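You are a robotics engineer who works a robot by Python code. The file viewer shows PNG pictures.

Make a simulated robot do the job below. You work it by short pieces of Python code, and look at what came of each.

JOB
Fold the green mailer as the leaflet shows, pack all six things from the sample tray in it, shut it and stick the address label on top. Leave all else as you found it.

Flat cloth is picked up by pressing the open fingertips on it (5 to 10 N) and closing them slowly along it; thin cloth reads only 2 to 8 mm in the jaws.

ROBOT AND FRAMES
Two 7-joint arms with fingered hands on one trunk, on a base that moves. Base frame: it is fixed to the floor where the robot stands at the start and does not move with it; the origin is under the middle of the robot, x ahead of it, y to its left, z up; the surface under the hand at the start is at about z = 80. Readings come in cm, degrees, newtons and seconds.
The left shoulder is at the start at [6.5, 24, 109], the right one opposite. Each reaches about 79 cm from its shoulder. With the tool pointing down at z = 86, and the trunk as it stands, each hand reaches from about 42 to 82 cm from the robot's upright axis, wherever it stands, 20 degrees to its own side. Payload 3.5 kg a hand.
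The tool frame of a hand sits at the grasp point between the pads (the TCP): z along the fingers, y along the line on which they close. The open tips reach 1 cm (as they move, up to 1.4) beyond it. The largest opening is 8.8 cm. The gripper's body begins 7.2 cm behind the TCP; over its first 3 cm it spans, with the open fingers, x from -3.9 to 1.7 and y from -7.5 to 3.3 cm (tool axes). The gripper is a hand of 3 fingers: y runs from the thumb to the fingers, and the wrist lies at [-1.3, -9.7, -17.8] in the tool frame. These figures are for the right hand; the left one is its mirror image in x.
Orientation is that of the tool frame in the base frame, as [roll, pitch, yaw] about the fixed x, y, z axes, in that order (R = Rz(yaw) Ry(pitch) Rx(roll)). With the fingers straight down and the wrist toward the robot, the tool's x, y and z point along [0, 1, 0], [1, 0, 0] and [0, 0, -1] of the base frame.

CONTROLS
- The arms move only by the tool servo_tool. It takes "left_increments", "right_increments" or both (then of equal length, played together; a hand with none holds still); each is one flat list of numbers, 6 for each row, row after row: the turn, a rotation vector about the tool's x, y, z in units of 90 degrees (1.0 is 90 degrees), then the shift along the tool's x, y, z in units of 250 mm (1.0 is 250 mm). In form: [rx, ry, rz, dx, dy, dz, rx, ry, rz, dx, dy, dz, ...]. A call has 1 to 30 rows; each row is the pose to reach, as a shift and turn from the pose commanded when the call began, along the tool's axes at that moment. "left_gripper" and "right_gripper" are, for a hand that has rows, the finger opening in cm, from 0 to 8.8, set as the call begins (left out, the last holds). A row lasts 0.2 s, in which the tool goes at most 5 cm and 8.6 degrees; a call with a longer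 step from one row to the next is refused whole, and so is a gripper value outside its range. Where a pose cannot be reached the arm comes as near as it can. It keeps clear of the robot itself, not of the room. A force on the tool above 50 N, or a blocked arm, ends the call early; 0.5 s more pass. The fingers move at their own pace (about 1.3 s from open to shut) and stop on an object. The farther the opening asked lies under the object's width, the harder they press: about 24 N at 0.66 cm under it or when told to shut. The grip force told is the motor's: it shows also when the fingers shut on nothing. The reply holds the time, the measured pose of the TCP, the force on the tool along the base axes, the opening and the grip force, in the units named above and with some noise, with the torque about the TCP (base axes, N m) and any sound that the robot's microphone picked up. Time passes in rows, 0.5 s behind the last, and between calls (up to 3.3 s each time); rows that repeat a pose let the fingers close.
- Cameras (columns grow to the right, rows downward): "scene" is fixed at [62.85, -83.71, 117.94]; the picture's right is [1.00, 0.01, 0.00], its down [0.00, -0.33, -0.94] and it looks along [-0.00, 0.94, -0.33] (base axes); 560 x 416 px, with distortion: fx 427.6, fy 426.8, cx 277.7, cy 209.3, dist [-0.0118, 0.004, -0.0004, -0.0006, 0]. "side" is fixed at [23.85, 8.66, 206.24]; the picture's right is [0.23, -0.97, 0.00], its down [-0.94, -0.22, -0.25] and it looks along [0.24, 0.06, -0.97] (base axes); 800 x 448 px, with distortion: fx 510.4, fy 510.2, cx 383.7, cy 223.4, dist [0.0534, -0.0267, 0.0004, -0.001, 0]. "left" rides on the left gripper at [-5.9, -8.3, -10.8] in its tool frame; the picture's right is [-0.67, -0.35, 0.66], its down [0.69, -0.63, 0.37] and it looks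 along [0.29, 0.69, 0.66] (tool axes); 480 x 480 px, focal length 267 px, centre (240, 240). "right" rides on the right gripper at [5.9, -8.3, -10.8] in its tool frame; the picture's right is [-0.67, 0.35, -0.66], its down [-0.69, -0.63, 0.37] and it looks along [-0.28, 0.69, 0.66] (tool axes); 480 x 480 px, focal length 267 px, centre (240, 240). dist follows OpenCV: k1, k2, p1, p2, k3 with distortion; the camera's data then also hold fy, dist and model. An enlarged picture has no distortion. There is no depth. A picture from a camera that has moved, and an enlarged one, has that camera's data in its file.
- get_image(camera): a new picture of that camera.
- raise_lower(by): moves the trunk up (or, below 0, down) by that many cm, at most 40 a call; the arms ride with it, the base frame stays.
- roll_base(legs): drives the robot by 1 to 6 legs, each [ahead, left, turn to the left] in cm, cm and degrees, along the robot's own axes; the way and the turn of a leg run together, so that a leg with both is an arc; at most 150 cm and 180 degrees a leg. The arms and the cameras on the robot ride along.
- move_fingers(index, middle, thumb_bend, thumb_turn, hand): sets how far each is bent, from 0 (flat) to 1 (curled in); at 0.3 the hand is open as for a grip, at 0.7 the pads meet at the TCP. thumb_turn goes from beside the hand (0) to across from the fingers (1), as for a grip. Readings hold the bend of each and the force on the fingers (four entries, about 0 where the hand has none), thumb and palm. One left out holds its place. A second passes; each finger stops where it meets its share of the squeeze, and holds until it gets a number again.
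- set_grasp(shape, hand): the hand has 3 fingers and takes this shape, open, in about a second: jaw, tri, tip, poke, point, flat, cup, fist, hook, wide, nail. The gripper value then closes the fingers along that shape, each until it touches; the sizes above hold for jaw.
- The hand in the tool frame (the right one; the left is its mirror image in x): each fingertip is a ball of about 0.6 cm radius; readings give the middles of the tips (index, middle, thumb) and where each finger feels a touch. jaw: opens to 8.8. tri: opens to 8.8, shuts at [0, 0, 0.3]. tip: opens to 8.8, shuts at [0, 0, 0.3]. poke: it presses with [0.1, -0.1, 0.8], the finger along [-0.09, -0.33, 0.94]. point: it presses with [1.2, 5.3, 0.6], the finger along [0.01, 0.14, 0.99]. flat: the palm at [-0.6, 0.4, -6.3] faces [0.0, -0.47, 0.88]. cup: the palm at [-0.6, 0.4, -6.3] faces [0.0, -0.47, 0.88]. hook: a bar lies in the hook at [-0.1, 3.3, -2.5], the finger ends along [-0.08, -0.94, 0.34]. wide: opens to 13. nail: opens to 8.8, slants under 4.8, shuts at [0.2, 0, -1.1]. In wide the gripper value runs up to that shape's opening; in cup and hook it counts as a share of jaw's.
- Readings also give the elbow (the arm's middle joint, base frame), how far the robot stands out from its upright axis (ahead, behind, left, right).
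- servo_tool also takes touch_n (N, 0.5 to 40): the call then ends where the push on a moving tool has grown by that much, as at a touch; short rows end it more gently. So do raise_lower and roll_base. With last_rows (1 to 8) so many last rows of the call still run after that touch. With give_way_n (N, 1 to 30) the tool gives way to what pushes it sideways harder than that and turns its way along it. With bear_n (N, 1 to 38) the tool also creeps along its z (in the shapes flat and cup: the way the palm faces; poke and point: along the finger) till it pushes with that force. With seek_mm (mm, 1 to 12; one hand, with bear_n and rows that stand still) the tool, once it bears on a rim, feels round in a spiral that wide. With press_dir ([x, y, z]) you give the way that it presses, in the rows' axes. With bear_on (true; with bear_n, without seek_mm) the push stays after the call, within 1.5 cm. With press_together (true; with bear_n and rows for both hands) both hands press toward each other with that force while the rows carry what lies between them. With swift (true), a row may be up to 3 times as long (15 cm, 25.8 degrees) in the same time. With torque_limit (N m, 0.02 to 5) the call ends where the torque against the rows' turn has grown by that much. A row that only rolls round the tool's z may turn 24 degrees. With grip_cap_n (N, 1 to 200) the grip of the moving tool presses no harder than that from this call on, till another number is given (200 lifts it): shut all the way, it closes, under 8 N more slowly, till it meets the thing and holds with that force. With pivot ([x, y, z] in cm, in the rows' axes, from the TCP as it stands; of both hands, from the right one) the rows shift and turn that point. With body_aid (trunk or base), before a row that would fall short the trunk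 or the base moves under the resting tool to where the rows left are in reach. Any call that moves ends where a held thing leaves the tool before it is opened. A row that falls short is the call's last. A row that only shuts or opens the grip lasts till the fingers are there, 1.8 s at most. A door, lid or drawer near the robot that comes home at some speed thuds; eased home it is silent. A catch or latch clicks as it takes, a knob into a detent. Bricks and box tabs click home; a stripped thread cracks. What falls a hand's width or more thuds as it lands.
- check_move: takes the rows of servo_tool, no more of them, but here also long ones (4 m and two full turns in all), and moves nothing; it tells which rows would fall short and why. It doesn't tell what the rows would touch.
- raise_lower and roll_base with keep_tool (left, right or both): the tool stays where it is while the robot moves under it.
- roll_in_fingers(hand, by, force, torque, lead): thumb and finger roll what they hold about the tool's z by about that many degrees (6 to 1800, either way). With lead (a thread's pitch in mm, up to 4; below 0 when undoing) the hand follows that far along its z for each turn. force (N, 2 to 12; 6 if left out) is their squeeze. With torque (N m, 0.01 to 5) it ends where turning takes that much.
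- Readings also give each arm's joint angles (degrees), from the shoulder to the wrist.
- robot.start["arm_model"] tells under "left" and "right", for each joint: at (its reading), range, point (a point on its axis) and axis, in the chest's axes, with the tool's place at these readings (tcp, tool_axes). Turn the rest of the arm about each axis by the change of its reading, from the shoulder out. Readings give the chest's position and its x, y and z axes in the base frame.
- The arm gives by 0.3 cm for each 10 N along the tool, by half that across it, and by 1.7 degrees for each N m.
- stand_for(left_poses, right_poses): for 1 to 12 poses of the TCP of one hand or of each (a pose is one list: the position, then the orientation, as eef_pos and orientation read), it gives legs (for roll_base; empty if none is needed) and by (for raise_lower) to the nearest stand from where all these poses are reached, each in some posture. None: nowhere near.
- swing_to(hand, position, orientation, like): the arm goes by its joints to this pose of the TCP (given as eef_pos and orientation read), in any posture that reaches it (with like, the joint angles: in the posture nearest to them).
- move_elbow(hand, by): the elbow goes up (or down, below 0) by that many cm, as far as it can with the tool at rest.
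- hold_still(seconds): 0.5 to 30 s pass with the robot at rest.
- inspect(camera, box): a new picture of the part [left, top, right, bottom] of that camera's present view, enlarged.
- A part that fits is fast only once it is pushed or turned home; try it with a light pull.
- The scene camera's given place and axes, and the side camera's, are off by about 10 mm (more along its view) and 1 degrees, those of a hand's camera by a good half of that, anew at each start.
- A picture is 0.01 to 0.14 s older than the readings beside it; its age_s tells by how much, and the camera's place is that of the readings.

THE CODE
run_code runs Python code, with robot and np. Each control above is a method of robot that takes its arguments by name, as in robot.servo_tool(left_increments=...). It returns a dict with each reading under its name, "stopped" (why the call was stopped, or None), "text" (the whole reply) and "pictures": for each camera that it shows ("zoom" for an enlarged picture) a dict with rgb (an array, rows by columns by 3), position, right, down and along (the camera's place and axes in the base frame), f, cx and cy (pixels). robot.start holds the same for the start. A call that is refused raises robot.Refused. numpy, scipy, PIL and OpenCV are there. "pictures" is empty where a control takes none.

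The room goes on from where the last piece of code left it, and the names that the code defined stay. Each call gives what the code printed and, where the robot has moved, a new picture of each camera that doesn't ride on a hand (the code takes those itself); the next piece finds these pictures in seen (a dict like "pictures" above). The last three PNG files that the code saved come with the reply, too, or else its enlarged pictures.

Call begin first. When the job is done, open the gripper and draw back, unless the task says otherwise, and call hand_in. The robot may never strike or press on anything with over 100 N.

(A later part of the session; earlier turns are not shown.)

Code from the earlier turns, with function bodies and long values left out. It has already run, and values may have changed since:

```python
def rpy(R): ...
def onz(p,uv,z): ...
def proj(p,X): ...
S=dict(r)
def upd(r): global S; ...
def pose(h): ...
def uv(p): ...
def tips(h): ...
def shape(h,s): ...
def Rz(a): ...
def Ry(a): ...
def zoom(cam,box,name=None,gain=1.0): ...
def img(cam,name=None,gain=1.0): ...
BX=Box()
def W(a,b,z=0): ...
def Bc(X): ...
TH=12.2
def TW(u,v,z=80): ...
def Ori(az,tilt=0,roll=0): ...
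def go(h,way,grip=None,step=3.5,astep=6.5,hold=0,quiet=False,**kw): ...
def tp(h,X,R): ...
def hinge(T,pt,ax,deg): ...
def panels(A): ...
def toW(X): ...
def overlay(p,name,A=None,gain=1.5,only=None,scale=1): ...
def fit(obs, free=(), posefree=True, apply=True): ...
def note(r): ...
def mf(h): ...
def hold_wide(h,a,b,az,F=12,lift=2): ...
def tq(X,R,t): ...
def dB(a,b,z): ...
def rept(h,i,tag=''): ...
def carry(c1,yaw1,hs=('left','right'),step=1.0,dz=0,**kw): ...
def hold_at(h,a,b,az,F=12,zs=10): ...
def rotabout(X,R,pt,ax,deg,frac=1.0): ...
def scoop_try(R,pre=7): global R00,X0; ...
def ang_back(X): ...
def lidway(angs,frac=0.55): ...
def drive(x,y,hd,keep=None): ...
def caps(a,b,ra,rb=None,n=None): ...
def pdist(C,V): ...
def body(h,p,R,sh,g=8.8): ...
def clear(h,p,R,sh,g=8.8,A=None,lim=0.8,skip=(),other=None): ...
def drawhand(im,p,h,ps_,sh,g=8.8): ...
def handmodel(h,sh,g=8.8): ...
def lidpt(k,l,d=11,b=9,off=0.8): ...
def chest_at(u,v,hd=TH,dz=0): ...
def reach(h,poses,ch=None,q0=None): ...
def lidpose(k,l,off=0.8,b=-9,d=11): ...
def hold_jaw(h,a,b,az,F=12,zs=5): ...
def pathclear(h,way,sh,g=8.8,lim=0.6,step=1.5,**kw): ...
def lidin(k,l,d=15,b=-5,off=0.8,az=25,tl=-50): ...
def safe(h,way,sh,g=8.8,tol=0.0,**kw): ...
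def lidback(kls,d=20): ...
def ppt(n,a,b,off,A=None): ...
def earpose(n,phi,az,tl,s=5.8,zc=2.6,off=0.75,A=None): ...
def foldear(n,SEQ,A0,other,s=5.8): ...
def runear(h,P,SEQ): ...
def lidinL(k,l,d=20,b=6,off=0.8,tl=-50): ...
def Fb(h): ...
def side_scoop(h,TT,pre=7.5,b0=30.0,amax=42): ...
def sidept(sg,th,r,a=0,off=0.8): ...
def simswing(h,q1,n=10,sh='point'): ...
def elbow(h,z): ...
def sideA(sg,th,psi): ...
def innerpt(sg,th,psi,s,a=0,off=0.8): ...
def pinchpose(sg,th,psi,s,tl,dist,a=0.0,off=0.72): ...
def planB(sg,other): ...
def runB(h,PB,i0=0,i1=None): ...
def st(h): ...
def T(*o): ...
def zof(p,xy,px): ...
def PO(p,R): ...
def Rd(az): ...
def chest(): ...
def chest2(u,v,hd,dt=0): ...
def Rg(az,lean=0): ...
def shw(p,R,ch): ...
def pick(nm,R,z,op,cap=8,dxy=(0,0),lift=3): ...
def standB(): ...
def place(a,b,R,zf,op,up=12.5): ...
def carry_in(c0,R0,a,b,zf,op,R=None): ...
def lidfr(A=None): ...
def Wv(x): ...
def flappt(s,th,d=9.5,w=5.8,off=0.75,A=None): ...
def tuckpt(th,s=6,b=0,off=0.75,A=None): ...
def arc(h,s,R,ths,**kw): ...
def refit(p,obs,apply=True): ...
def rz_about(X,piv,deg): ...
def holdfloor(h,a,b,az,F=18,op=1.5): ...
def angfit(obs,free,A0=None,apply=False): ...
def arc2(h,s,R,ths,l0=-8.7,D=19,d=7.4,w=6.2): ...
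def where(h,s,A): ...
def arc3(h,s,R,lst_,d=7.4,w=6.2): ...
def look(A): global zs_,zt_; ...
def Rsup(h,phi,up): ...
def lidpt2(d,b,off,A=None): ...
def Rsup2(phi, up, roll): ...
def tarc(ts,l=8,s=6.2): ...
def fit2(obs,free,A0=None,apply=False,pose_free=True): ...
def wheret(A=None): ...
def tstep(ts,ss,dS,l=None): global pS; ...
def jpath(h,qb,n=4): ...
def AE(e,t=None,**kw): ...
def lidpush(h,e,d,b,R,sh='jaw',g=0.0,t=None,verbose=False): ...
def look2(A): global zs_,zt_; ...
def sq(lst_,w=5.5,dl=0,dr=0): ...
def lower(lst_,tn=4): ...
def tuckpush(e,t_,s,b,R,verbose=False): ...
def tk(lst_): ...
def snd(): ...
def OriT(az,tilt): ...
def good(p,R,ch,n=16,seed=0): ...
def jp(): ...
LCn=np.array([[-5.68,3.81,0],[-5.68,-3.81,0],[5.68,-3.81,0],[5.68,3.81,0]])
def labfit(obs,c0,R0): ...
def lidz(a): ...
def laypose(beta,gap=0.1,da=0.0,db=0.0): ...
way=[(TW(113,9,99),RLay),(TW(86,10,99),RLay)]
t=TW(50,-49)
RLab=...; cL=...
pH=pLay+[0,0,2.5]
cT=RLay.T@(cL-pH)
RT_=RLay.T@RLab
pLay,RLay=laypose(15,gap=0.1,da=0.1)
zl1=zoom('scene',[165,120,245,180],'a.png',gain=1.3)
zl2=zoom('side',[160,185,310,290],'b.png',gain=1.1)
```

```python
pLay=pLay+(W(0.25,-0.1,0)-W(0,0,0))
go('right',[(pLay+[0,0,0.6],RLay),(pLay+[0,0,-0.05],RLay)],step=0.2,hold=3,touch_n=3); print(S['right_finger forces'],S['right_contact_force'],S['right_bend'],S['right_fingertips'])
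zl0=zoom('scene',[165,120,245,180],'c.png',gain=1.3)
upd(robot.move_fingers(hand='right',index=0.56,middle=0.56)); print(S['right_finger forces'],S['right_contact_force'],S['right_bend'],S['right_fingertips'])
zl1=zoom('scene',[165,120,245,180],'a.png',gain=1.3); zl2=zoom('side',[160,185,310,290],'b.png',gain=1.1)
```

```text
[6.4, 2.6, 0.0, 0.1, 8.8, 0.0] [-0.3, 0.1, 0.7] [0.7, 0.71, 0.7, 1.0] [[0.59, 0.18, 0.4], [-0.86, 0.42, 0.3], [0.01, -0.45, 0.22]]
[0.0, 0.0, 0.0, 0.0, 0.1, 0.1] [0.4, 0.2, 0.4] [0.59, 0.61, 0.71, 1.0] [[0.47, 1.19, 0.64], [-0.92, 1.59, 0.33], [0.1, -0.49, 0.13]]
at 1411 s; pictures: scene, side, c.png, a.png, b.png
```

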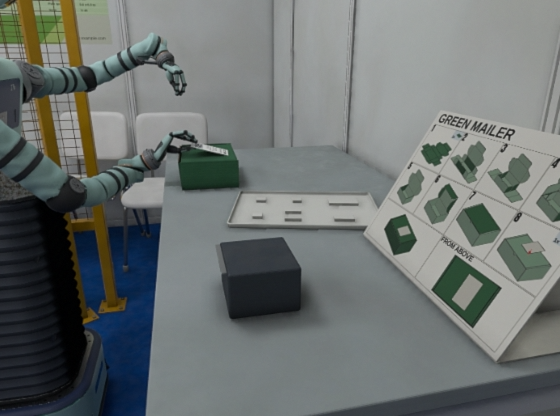

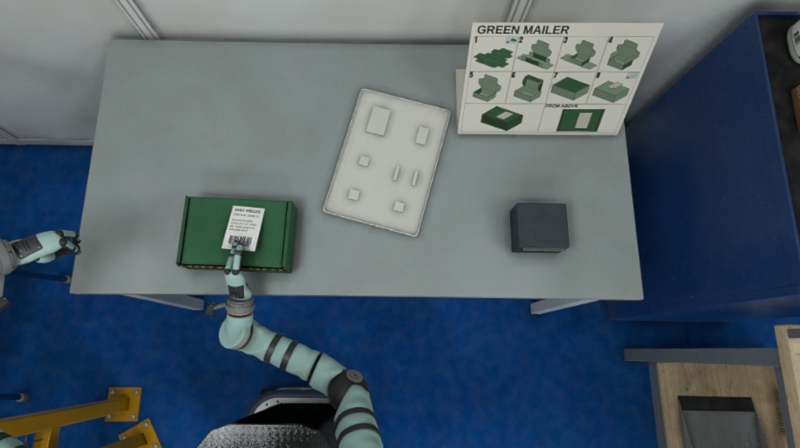

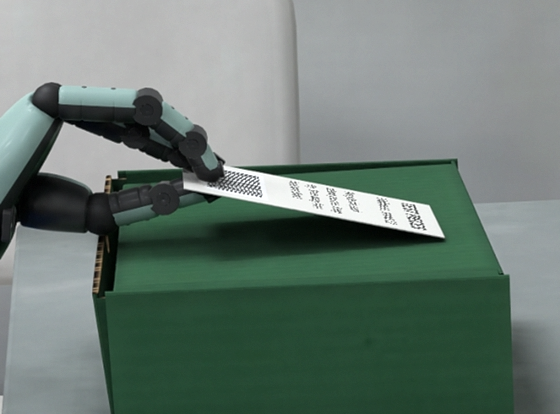

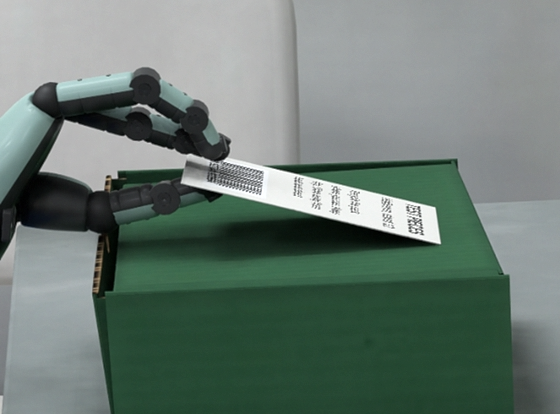

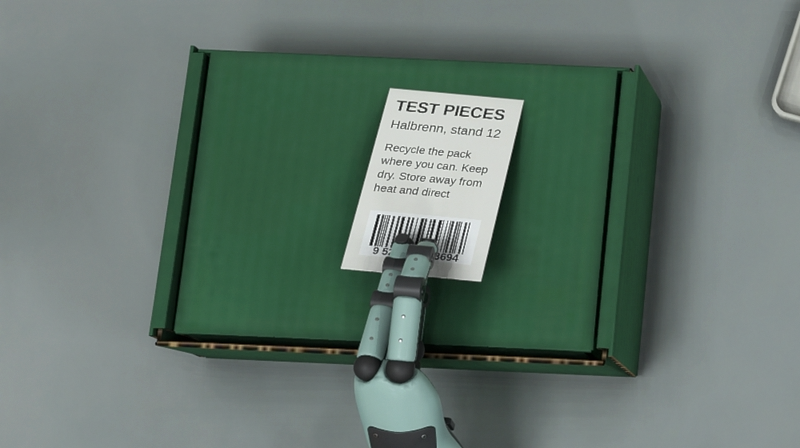

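```python
cL,RLab=labfit([(zl2,0,(341,269)),(zl2,1,(483,282)),(zl2,2,(524,100)),(zl2,3,(389,88)),(zl1,1,(182,185)),(zl1,2,(440,244)),(zl1,3,(433,206))],W(0,-2,10),Rz(BX.yaw)@Ry(16))
print(Bc(cL),rpy(Rz(-BX.yaw)@RLab),[Bc(cL+RLab@c_) for c_ in LCn]); print([Bc(t_) for t_ in tips('right')])
pN=pLay+[0,0,-0.05]+(W(-0.4,0,0)-W(0,0,0))
go('right',[(pN,RLay)],step=0.15,hold=3,quiet=True)
zl1=zoom('scene',[165,120,245,180],'a.png',gain=1.3); zl2=zoom('side',[160,185,310,290],'b.png',gain=1.1)
```

```text
res [ 0.05 -0.03  0.   -0.07 -0.03 -0.05 -0.02 -0.02 -0.16  0.   -0.02  0.02  0.01  0.02]
[ 0.59 -2.38  9.86] [ 0.47 15.13 -2.69] [array([-4.7 ,  1.69, 11.38]), array([-5.08, -5.92, 11.32]), array([ 5.88, -6.44,  8.35]), array([6.25, 1.17, 8.41])]
[array([-3.36, -1.68, 12.12]), array([-3.64, -3.08, 12.48]), array([-4.12, -1.93, 10.51])]
at 1413 s; pictures: scene, side, a.png, b.png
```

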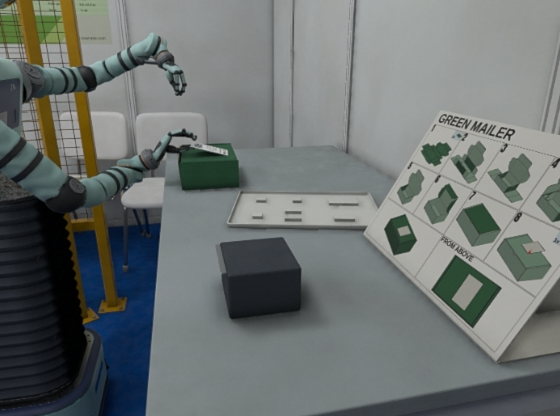

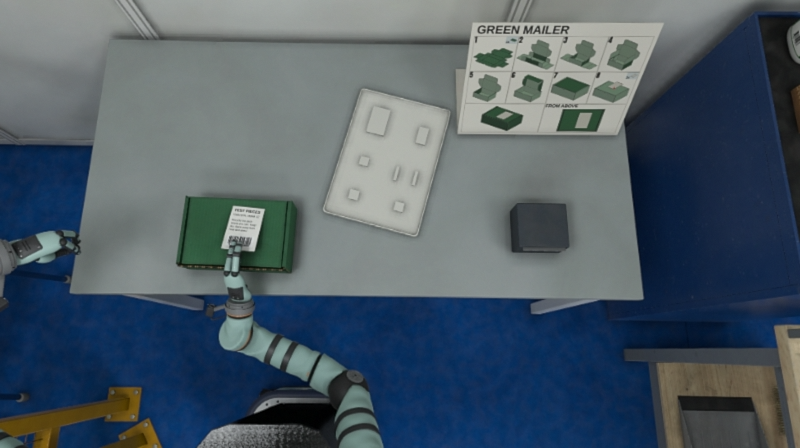

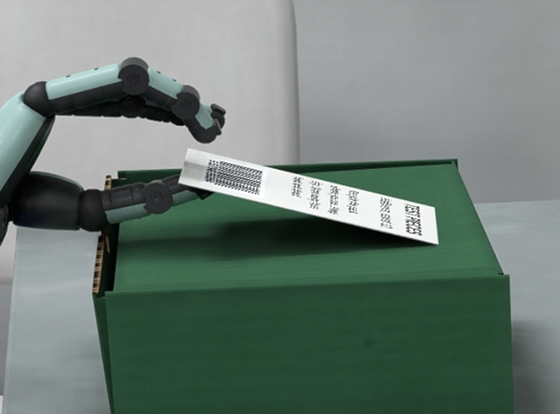

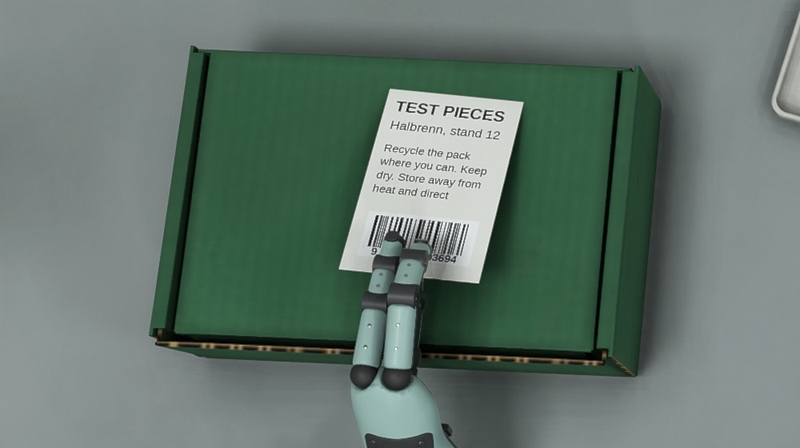

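```python
go('right',[(pN+(W(-0.5,-0.1,-0.15)-W(0,0,0)),RLay),(pN+(W(-1.2,-0.1,-0.25)-W(0,0,0)),RLay),(pN+(W(-2.2,-0.1,-0.1)-W(0,0,0)),RLay)],step=0.12,hold=3,quiet=True,touch_n=3); print(S['stopped'],S['right_contact_force'])
zl1=zoom('scene',[165,120,245,180],'a.png',gain=1.3); zl2=zoom('side',[160,185,310,290],'b.png',gain=1.1)
```

```text
None [0.8, 0.1, 1.0]
at 1418 s; pictures: scene, side, a.png, b.png
```

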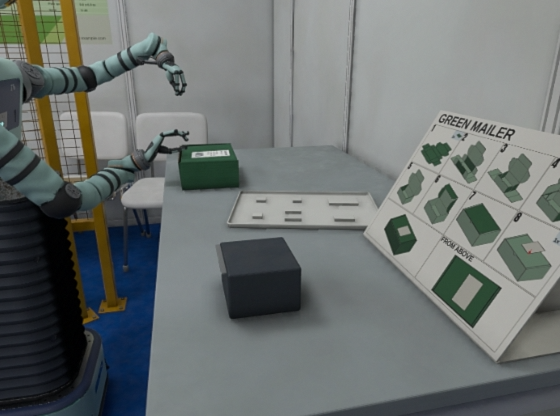

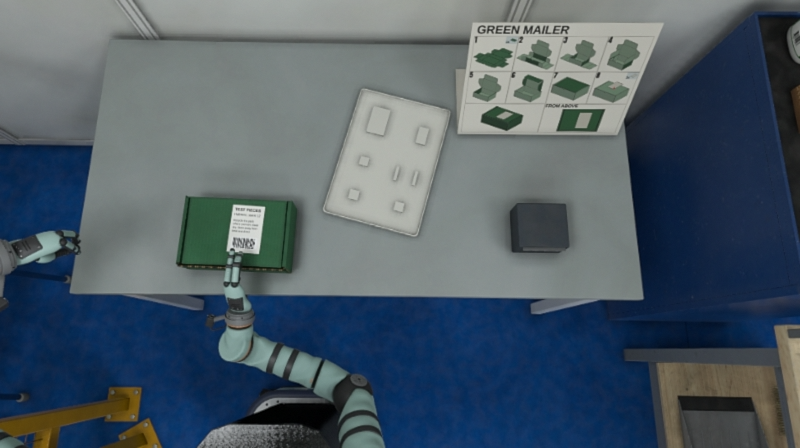

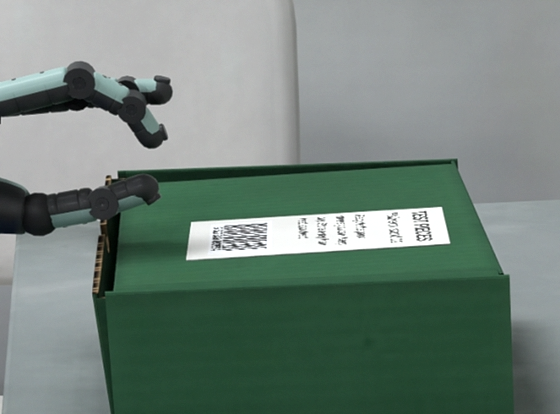

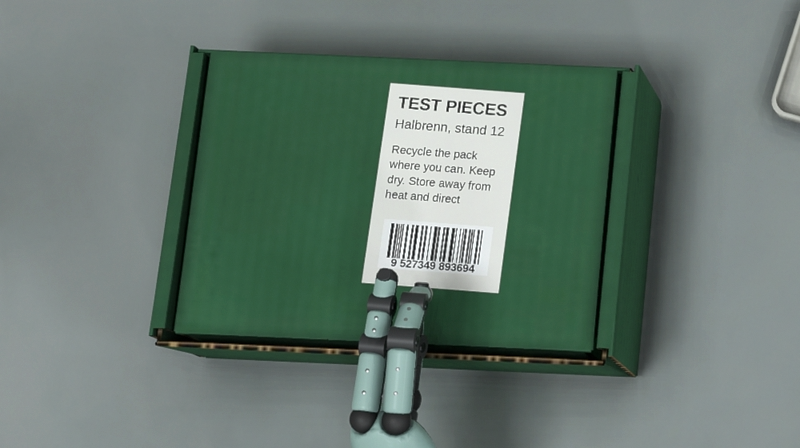

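```python
p,R=pose('right')
go('right',[(p+(W(-2,0,1.5)-W(0,0,0)),R),(W(-8,-6,18),R),(W(-2,-28,20),R)],step=2,quiet=True); jp()
cs=np.array([Bc(onz(zl2,q,80+lidz(a))) for q,a in [((361,283),-5),((499,293),-5),((525,93),6),((390,83),6)]]); print(cs,cs.mean(0))
d_=(cs[2]+cs[3]-cs[0]-cs[1]); print('yaw',np.degrees(np.arctan2(d_[1],d_[0])))
lid_c=np.array([Bc(onz(zl2,q,80+lidz(a))) for q,a in [((210,53),8),((618,70),8),((175,332),-8),((594,351),-8)]]); print('lid centre',lid_c.mean(0))
```

```text
[38.5, 44.6, -40.3, 115.0, -45.5, -71.2, 117.2] [ 91.54 -25.49] 90.06
[[-4.87  1.6   8.09]
 [-5.15 -6.04  8.09]
 [ 6.25 -6.48  8.32]
 [ 6.55  1.15  8.32]] [ 0.69 -2.44  8.2 ]
yaw -2.233131060841682
lid centre [-0.11 -0.04  8.19]
at 1422 s; pictures: scene, side
```

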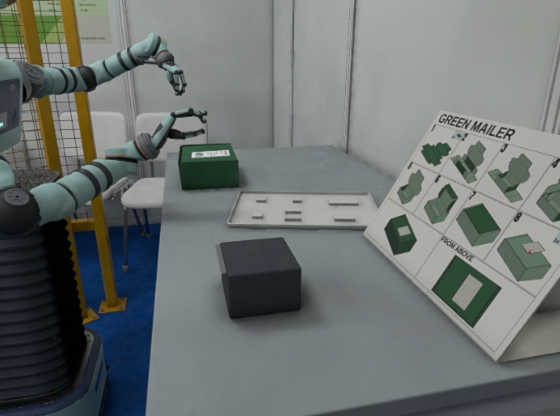

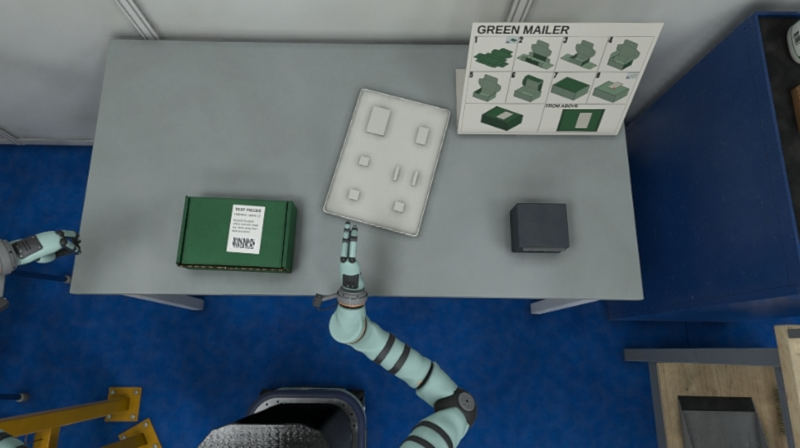

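```python
shape('left','point')
Rn=Ori(-30,-3)
X0=W(7.25,-2.75,lidz(7.25)+0.6)
way=[tp('left',X0+(W(0,10,10)-W(0,0,0)),Rn),tp('left',X0+[0,0,1.0],Rn)]
safe('left',way,'point'); go('left',way,hold=1); print(S['left_fingertips'],Bc(tips('left')[0]),[Bc(t_) for t_ in tips('left')[1:]])
go('left',[tp('left',X0+[0,0,-0.3],Rn)],step=0.1,touch_n=1.2,quiet=True); print(S['stopped'],Bc(tips('left')[0]),S['left_contact_force'],S['left_finger forces'])
zl1=zoom('scene',[195,125,245,165],'a.png',gain=1.3); zl2=zoom('side',[160,185,310,290],'b.png',gain=1.1); img('left','c.png')
```

```text
pathclear {}
[[-1.22, 5.22, 0.05], [0.9, -0.54, -4.76], [-1.47, 2.59, -2.31]] [ 6.88 -2.93  9.84] [array([ 2.78,  1.91, 14.37]), array([ 4.39, -1.77, 12.07])]
STOPPED stopped in row 13 (left hand): the force on the tool changed by as much as was asked; the commanded pose now lies on the row's line, as far along as the tool got
stopped in row 13 (left hand): the force on the tool changed by as much as was asked; the commanded pose now lies on the row's line, as far along as the tool got [ 7.12 -2.63  8.69] [0.1, -1.1, 2.7] [1.1, 0.1, 0.1, 0.1, 0.0, 0.0]
at 1430 s; pictures: scene, side, a.png, b.png, c.png
```

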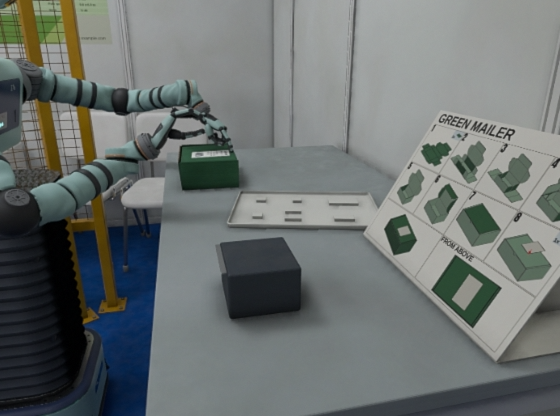

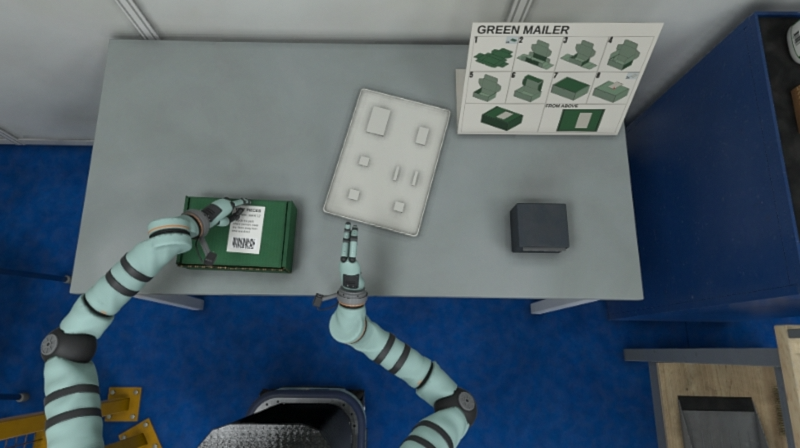

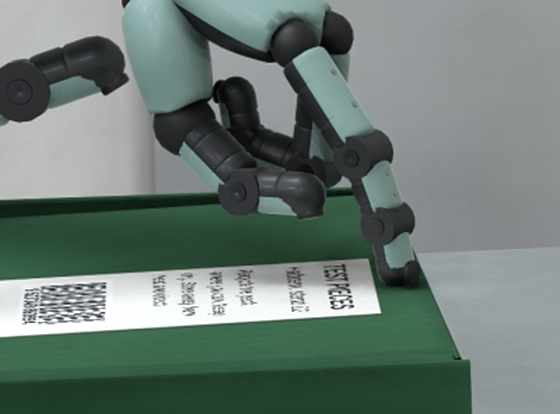

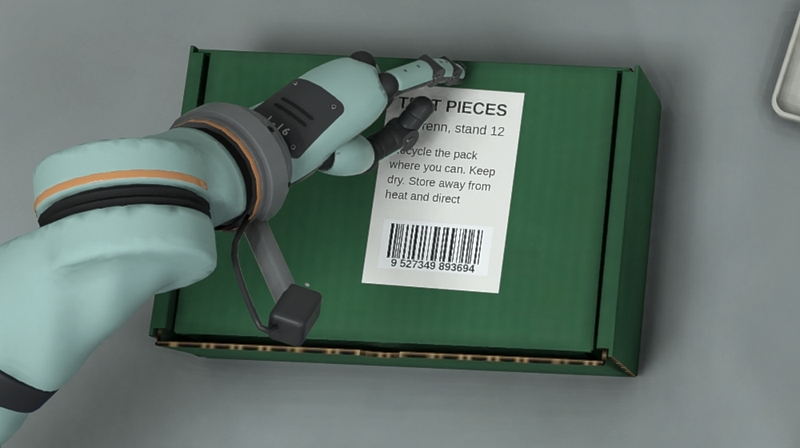

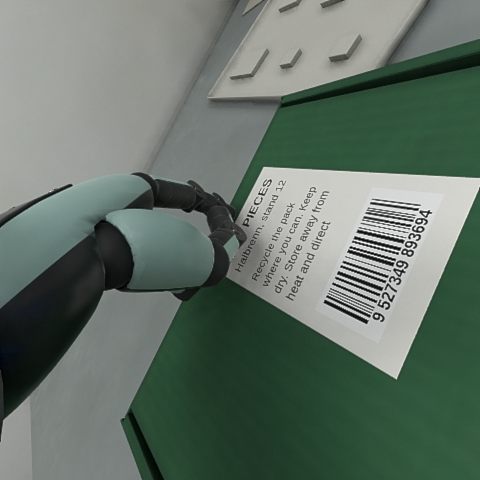

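```python
def slide(h,d,n=8,F=1.0,pre=3):
    R=pose(h)[1]; v=R.T@(W(d[0],d[1],d[2])-W(0,0,0))/25.0; rows=[0,0,0,0,0,0]*pre
    for i in range(n): rows+=[0,0,0]+list(map(float,v*(i+1)/n))
    rows+=rows[-6:]
    upd(robot.servo_tool(**{h+'_increments':rows},bear_n=F)); print(S['stopped'],Bc(tips(h)[0]),S[h+'_contact_force'],S[h+'_finger forces'])
slide('left',(-1.0,0.2,0))
zl1=zoom('scene',[195,125,245,165],'a.png',gain=1.3); zl2=zoom('side',[160,185,310,290],'b.png',gain=1.1)
```

```text
None [ 6.24 -2.42  8.82] [1.5, -0.5, 1.2] [1.8, 0.0, 0.0, 0.1, 0.0, 0.0]
at 1433 s; pictures: scene, side, a.png, b.png
```

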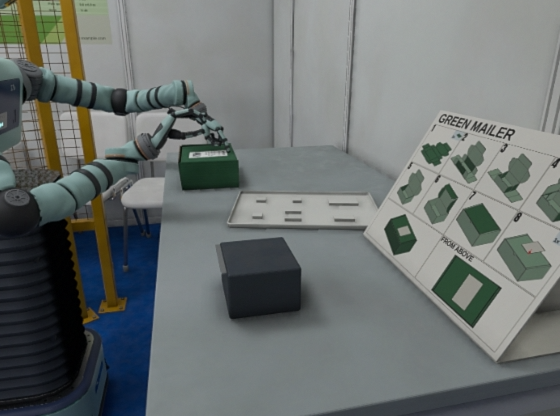

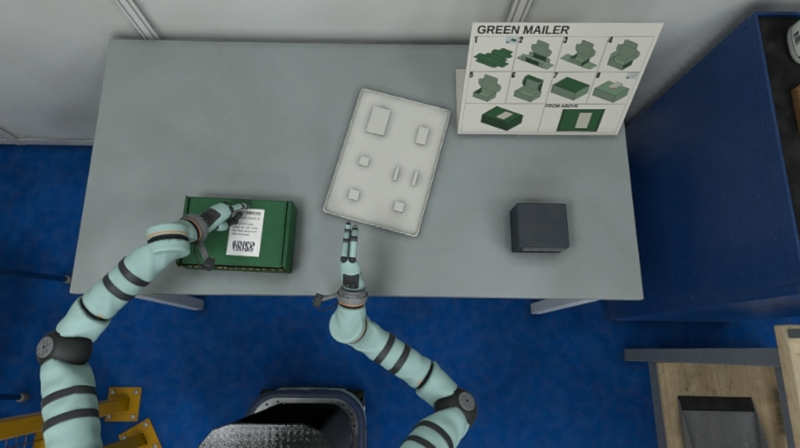

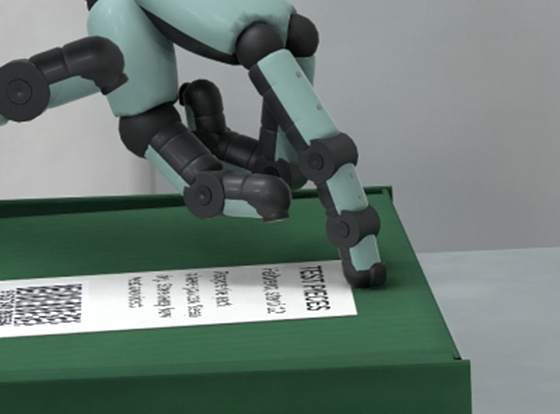

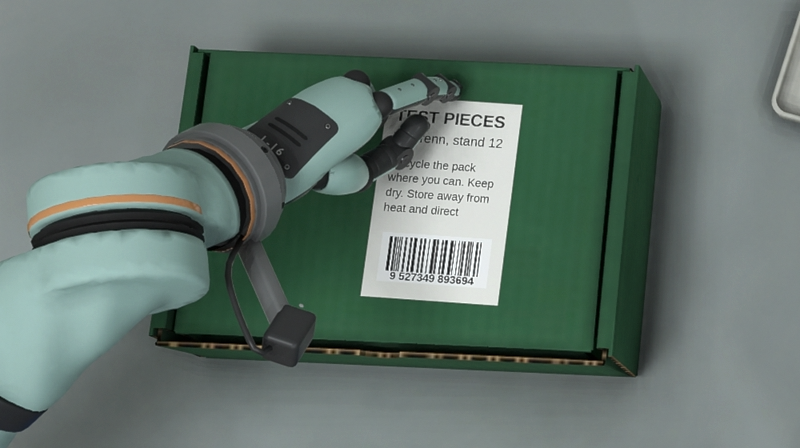

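```python
cs=np.array([Bc(onz(zl2,q,80+lidz(a))) for q,a in [((360,296),-5),((498,306),-5),((523,105),6)]]); print(cs,(cs[0]+cs[2])/2)
p,R=pose('left'); Rn2=Ori(-50,-3)
X1=W(1.2,-7.2,lidz(1.2)+0.6)
go('left',[(p+(W(0.15,0,1.5)-W(0,0,0)),R)],step=0.5,quiet=True)
way=[tp('left',X1+[0,0,1.5],Rn2),tp('left',X1+[0,0,0.5],Rn2)]; safe('left',way,'point'); go('left',way,step=1.5,hold=1)
go('left',[tp('left',X1+[0,0,-0.5],Rn2)],step=0.08,touch_n=1.2,quiet=True); print(Bc(tips('left')[0]),S['left_contact_force'],S['left_finger forces'])
slide('left',(0,0.8,0))
zl2=zoom('side',[160,185,310,290],'b.png',gain=1.1); zl1=zoom('scene',[165,120,245,180],'a.png',gain=1.3)
```

```text
[[-5.6   1.58  8.09]
 [-5.87 -6.06  8.09]
 [ 5.55 -6.43  8.32]] [-0.03 -2.43  8.2 ]
pathclear {('tip', 'l'): (0.5, 5)}
STOPPED stopped in row 13 (left hand): the force on the tool changed by as much as was asked; the commanded pose now lies on the row's line, as far along as the tool got
[ 0.96 -6.93  8.76] [0.1, 0.2, 1.3] [1.6, 0.0, 0.0, 0.0, 0.1, 0.1]
None [ 0.96 -6.24  8.59] [1.1, -0.6, 1.2] [1.7, 0.0, 0.0, 0.1, 0.1, 0.1]
at 1442 s; pictures: scene, side, b.png, a.png
```

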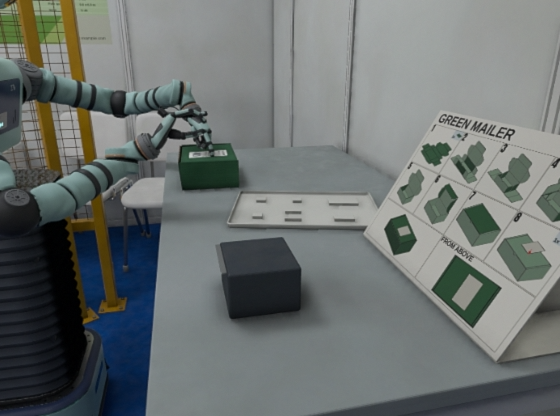

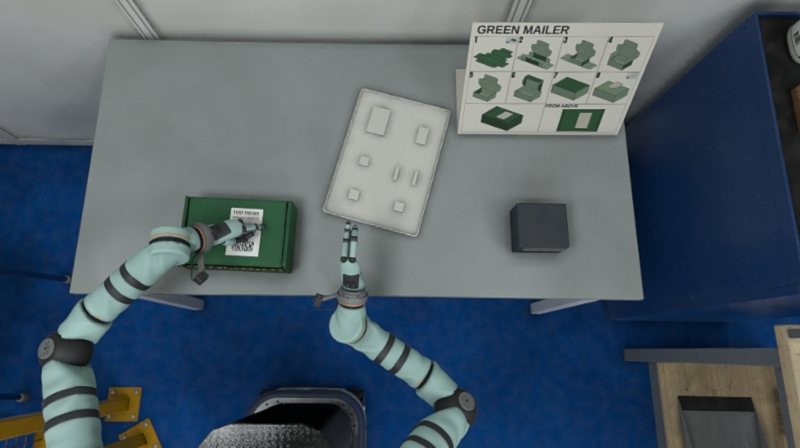

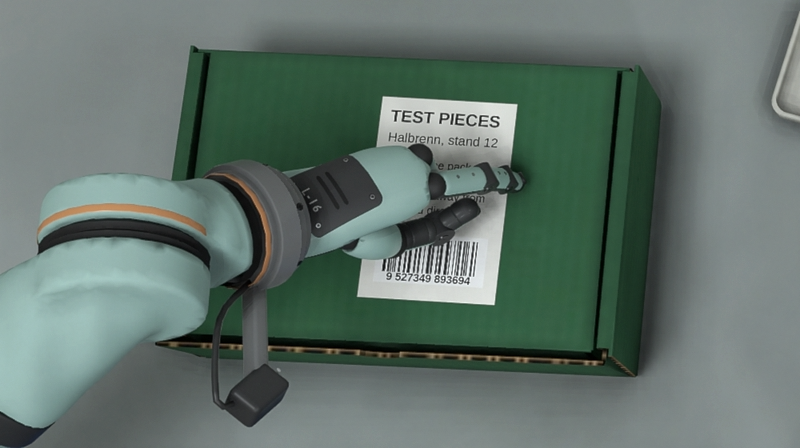

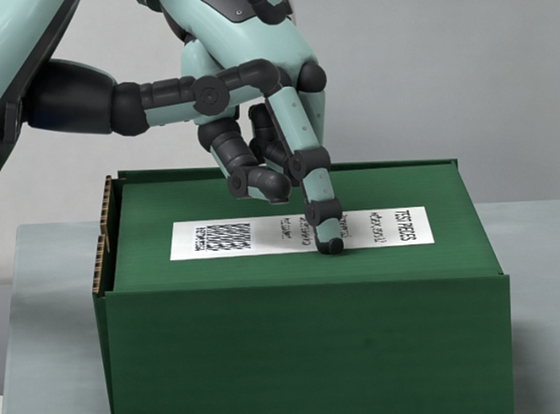

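```python
def labpos(pic,qs):
    cs=np.array([Bc(onz(pic,q,80+lidz(a))) for q,a in zip(qs,(-5.7,-5.7,5.7,5.7))]); d_=(cs[2]+cs[3]-cs[0]-cs[1]); print('centre',cs.mean(0),'yaw',round(np.degrees(np.arctan2(d_[1],d_[0])),1)); return cs.mean(0)
c_=labpos(zl2,[(357,297),(495,305),(518,104),(382,96)])
need=-1.97-c_[1]; print(need)
if need>0.12: slide('left',(0,need+0.03,0),n=4,pre=1)
p,R=pose('left'); go('left',[(p+(W(0,-0.15,1.5)-W(0,0,0)),R)],step=0.5,quiet=True)
go('left',[(p+(W(0,16,8)-W(0,0,0)),R)],quiet=True)
zl2=zoom('side',[160,185,310,290],'b.png',gain=1.1)
```

```text
centre [-0.03 -2.19  8.19] yaw -1.2
0.22144201063603108
None [ 1.05 -5.79  8.65] [2.0, -1.3, 1.1] [1.7, 0.0, 0.0, 0.0, 0.0, 0.0]
at 1448 s; pictures: scene, side, b.png
```

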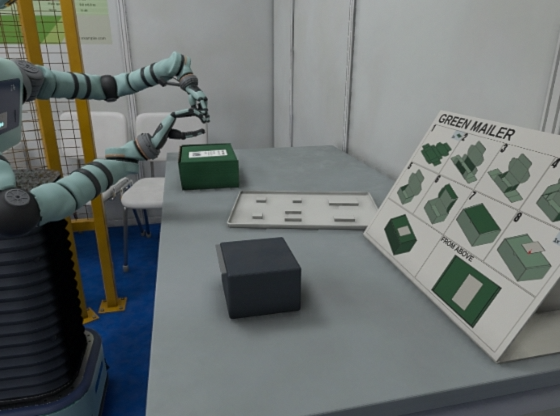

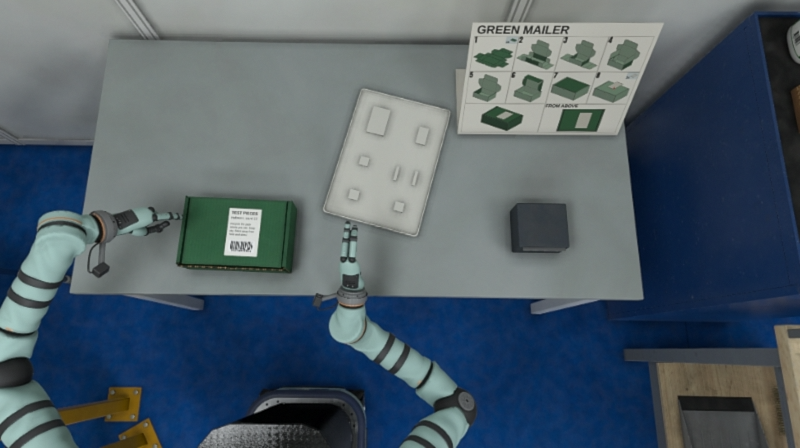

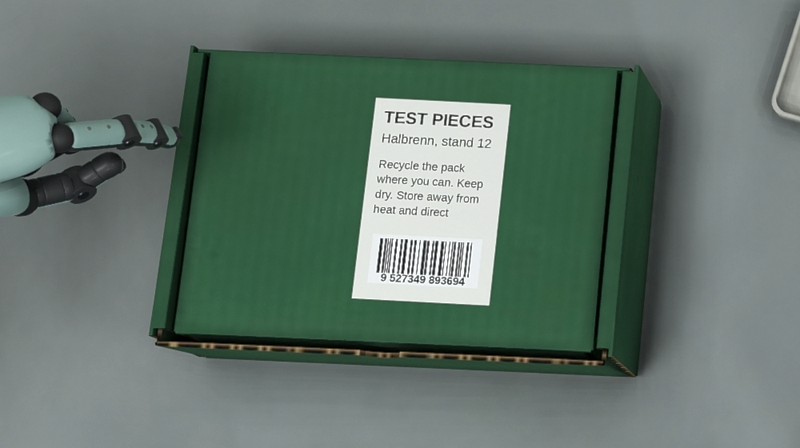

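```python
labpos(zl2,[(352,298),(490,306),(511,105),(376,97)])
shape('left','jaw'); go('left',[pose('left')],grip=1.0,hold=5,quiet=True)
Rp_=Ori(-50,0)
def press(a,b,F=8,n=12):
    z=lidz(a)+0.95
    go('left',[(W(a,b,z+1.2),Rp_)],step=2,quiet=True)
    go('left',[(W(a,b,z+0.3),Rp_),(W(a,b,z-0.6),Rp_)],step=0.2,touch_n=2.5,quiet=True); z0=Bc(pose('left')[0])[2]
    upd(robot.servo_tool(left_increments=[0,0,0,0,0,0]*n,bear_n=F)); z1=Bc(pose('left')[0])[2]
    print((a,b),'touch z %.2f pressed z %.2f'%(z0,z1),S['left_contact_force'],S['stopped'],[l for l in S['text'].split('\n') if 'sound' in l or 'click' in l or 'heard' in l])
    go('left',[(W(a,b,z+1.2),Rp_)],step=0.6,quiet=True)
import io,contextlib
press(0,-1.9,F=8,n=15)
go('left',[(W(0,14,17),Rp_)],quiet=True)
zl2=zoom('side',[160,185,310,290],'b.png',gain=1.1); zl1=zoom('scene',[165,120,245,180],'a.png',gain=1.3)
```

```text
centre [-0.1  -1.88  8.19] yaw -0.8
STOPPED stopped in row 8 (left hand): the force on the tool changed by as much as was asked; the commanded pose now lies on the row's line, as far along as the tool got
(0, -1.9) touch z 9.26 pressed z 9.22 [2.6, -0.6, 10.1] None []
at 1462 s; pictures: scene, side, b.png, a.png
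```

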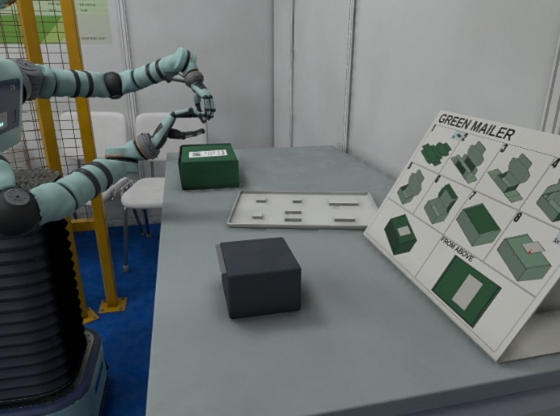

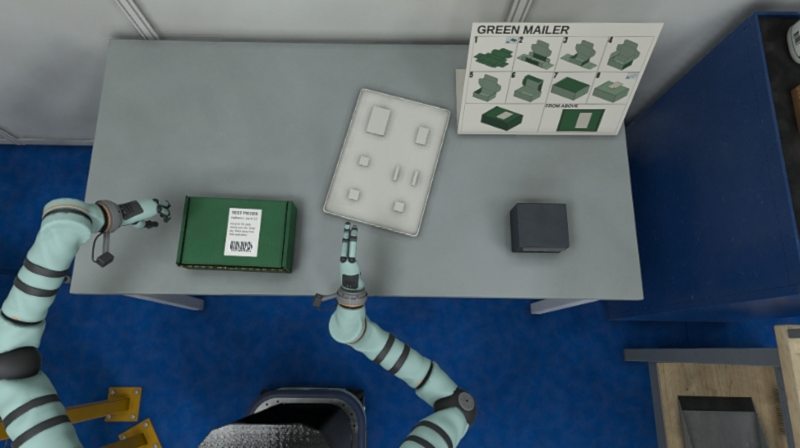

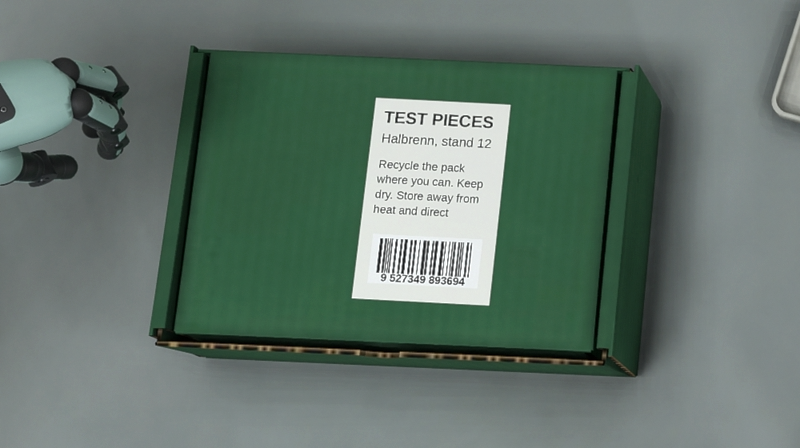

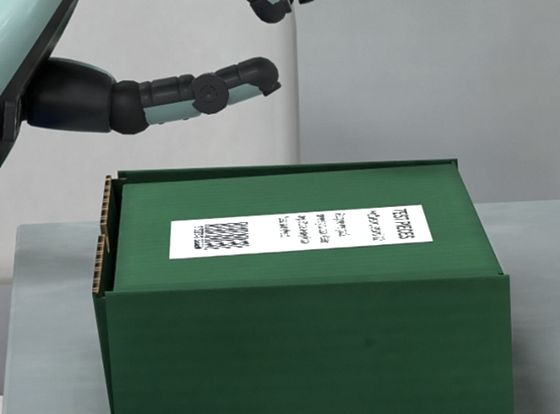

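```python
go('left',[(W(4.2,0.5,12),Rp_)],quiet=True)
with contextlib.redirect_stdout(io.StringIO()) as buf:
    for a,b in [(4.2,0.4),(4.2,-4.2),(0,-4.3),(-4.3,-4.2),(-4.3,0.4),(0,0.5),(3,-1.9),(-3,-1.9)]: press(a,b,F=8,n=9)
print('\n'.join(l for l in buf.getvalue().split('\n') if 'STOPPED' not in l))
go('left',[(W(1,-4,14),Rp_)],quiet=True); shape('left','point')
X1=W(2.5,-6.7,lidz(2.5)+0.6)
go('left',[tp('left',X1+[0,0,1.5],Rn2),tp('left',X1+[0,0,0.5],Rn2)],step=1.5,hold=1)
go('left',[tp('left',X1+[0,0,-0.5],Rn2)],step=0.08,touch_n=1.2,quiet=True); print(Bc(tips('left')[0]))
slide('left',(0,0.7,0),n=6)
zl2=zoom('side',[160,185,310,290],'b.png',gain=1.1)
```

```text
(4.2, 0.4) touch z 9.35 pressed z 9.43 [1.5, 0.3, 6.6] None []
(4.2, -4.2) touch z 9.37 pressed z 9.29 [0.9, -1.0, 8.7] None []
(0, -4.3) touch z 9.33 pressed z 9.25 [-0.5, 1.3, 9.8] None []
(-4.3, -4.2) touch z 9.10 pressed z 9.07 [1.5, 1.1, 8.1] None []
(-4.3, 0.4) touch z 9.13 pressed z 9.14 [0.2, -1.0, 7.2] None []
(0, 0.5) touch z 9.19 pressed z 9.27 [2.0, -0.5, 8.7] None []
(3, -1.9) touch z 9.43 pressed z 9.31 [0.3, -1.3, 7.4] None []
(-3, -1.9) touch z 9.23 pressed z 9.12 [-0.1, -0.9, 7.3] None []

STOPPED stopped in row 12 (left hand): the force on the tool changed by as much as was asked; the commanded pose now lies on the row's line, as far along as the tool got
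[ 2.32 -6.5   8.77]
None [ 2.34 -5.75  8.68] [0.0, -1.8, 1.0] [1.5, 0.0, 0.0, 0.1, 0.0, 0.1]
at 1526 s; pictures: scene, side, b.png
```

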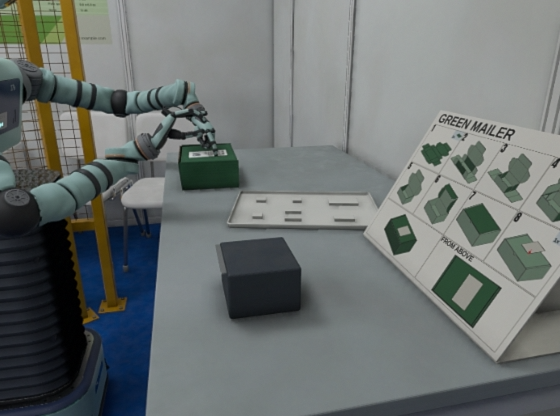

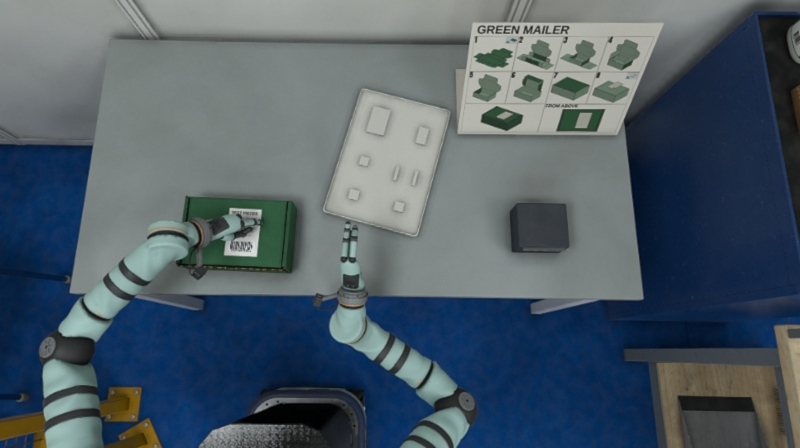

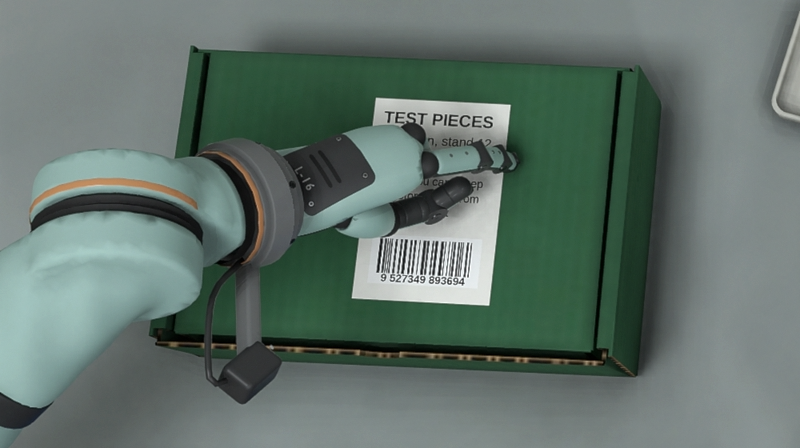

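```python
slide('left',(0,0.6,0),n=6,pre=1)
p,R=pose('left'); go('left',[(p+[0,0,1.5],R)],step=0.5,quiet=True)
go('left',[(p+(W(0,22,10)-W(0,0,0)),R)],quiet=True)
zl2=zoom('side',[160,185,310,290],'b.png',gain=1.1); zl1=zoom('scene',[168,120,248,195],'a.png',gain=1.6)
```

```text
None [ 2.13 -5.27  8.85] [-0.4, -1.0, 2.4] [2.1, 0.0, 0.0, 0.1, 0.0, 0.0]
at 1531 s; pictures: scene, side, b.png, a.png
```

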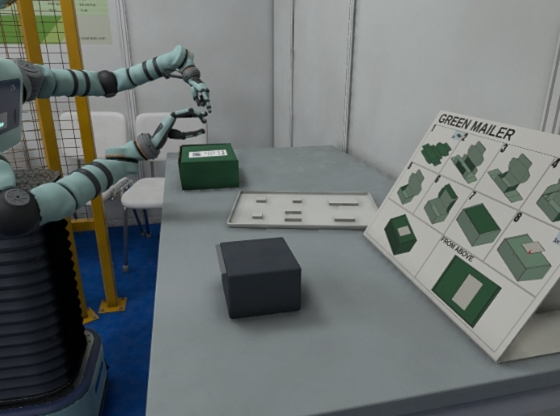

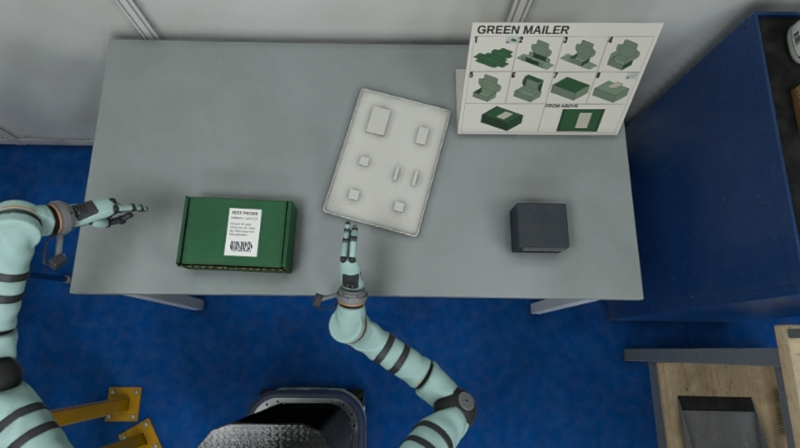

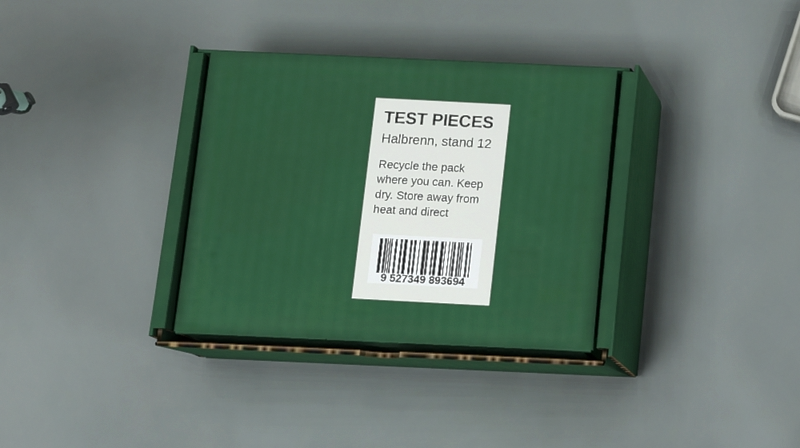

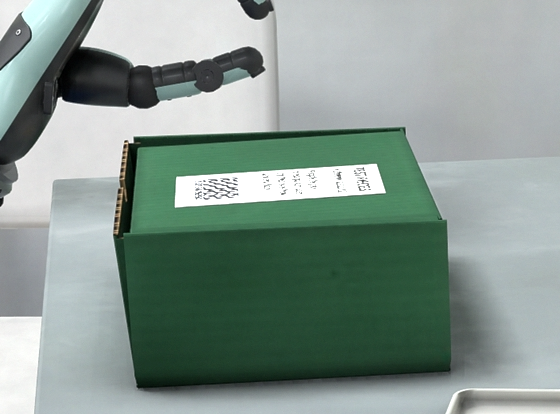

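```python
Rn=Ori(-25,-5)
Xw=W(-10.3,3.0,7.1)
way=[tp('left',W(-10.5,10,15),Rn),tp('left',Xw+[0,0,4],Rn),tp('left',Xw,Rn)]
safe('left',way,'point'); go('left',way,step=2,hold=1); print(Bc(tips('left')[0]))
for a in (-9.4,-9.15,-8.9,-8.7):
    go('left',[tp('left',W(a,3.0,7.1),Rn)],step=0.12,hold=3,quiet=True); print(a,Bc(tips('left')[0]),np.round(Fb('left'),1))
    if Fb('left')[0]<-2: break
z0_=zoom('scene',[168,120,248,195],'c.png',gain=1.6)
go('left',[tp('left',Xw,Rn)],step=0.2,quiet=True); go('left',[tp('left',Xw+[0,0,5],Rn),tp('left',W(-4,22,20),Ori(-45,-10))],step=2,quiet=True)
zl2=zoom('side',[160,185,310,290],'b.png',gain=1.1); zl1=zoom('scene',[168,120,248,195],'a.png',gain=1.6)
```

```text
pathclear {}
[-10.61   2.95   7.36]
-9.4 [-9.76  3.24  7.14] [ 0.   0.1 -0.2]
-9.15 [-9.22  3.11  7.09] [-1.7 -0.   0.2]
-8.9 [-9.11  3.13  7.06] [-1.5  0.4 -0.6]
-8.7 [-8.97  3.13  7.24] [-2.   0.2  0.6]
at 1549 s; pictures: scene, side, c.png, b.png, a.png
```

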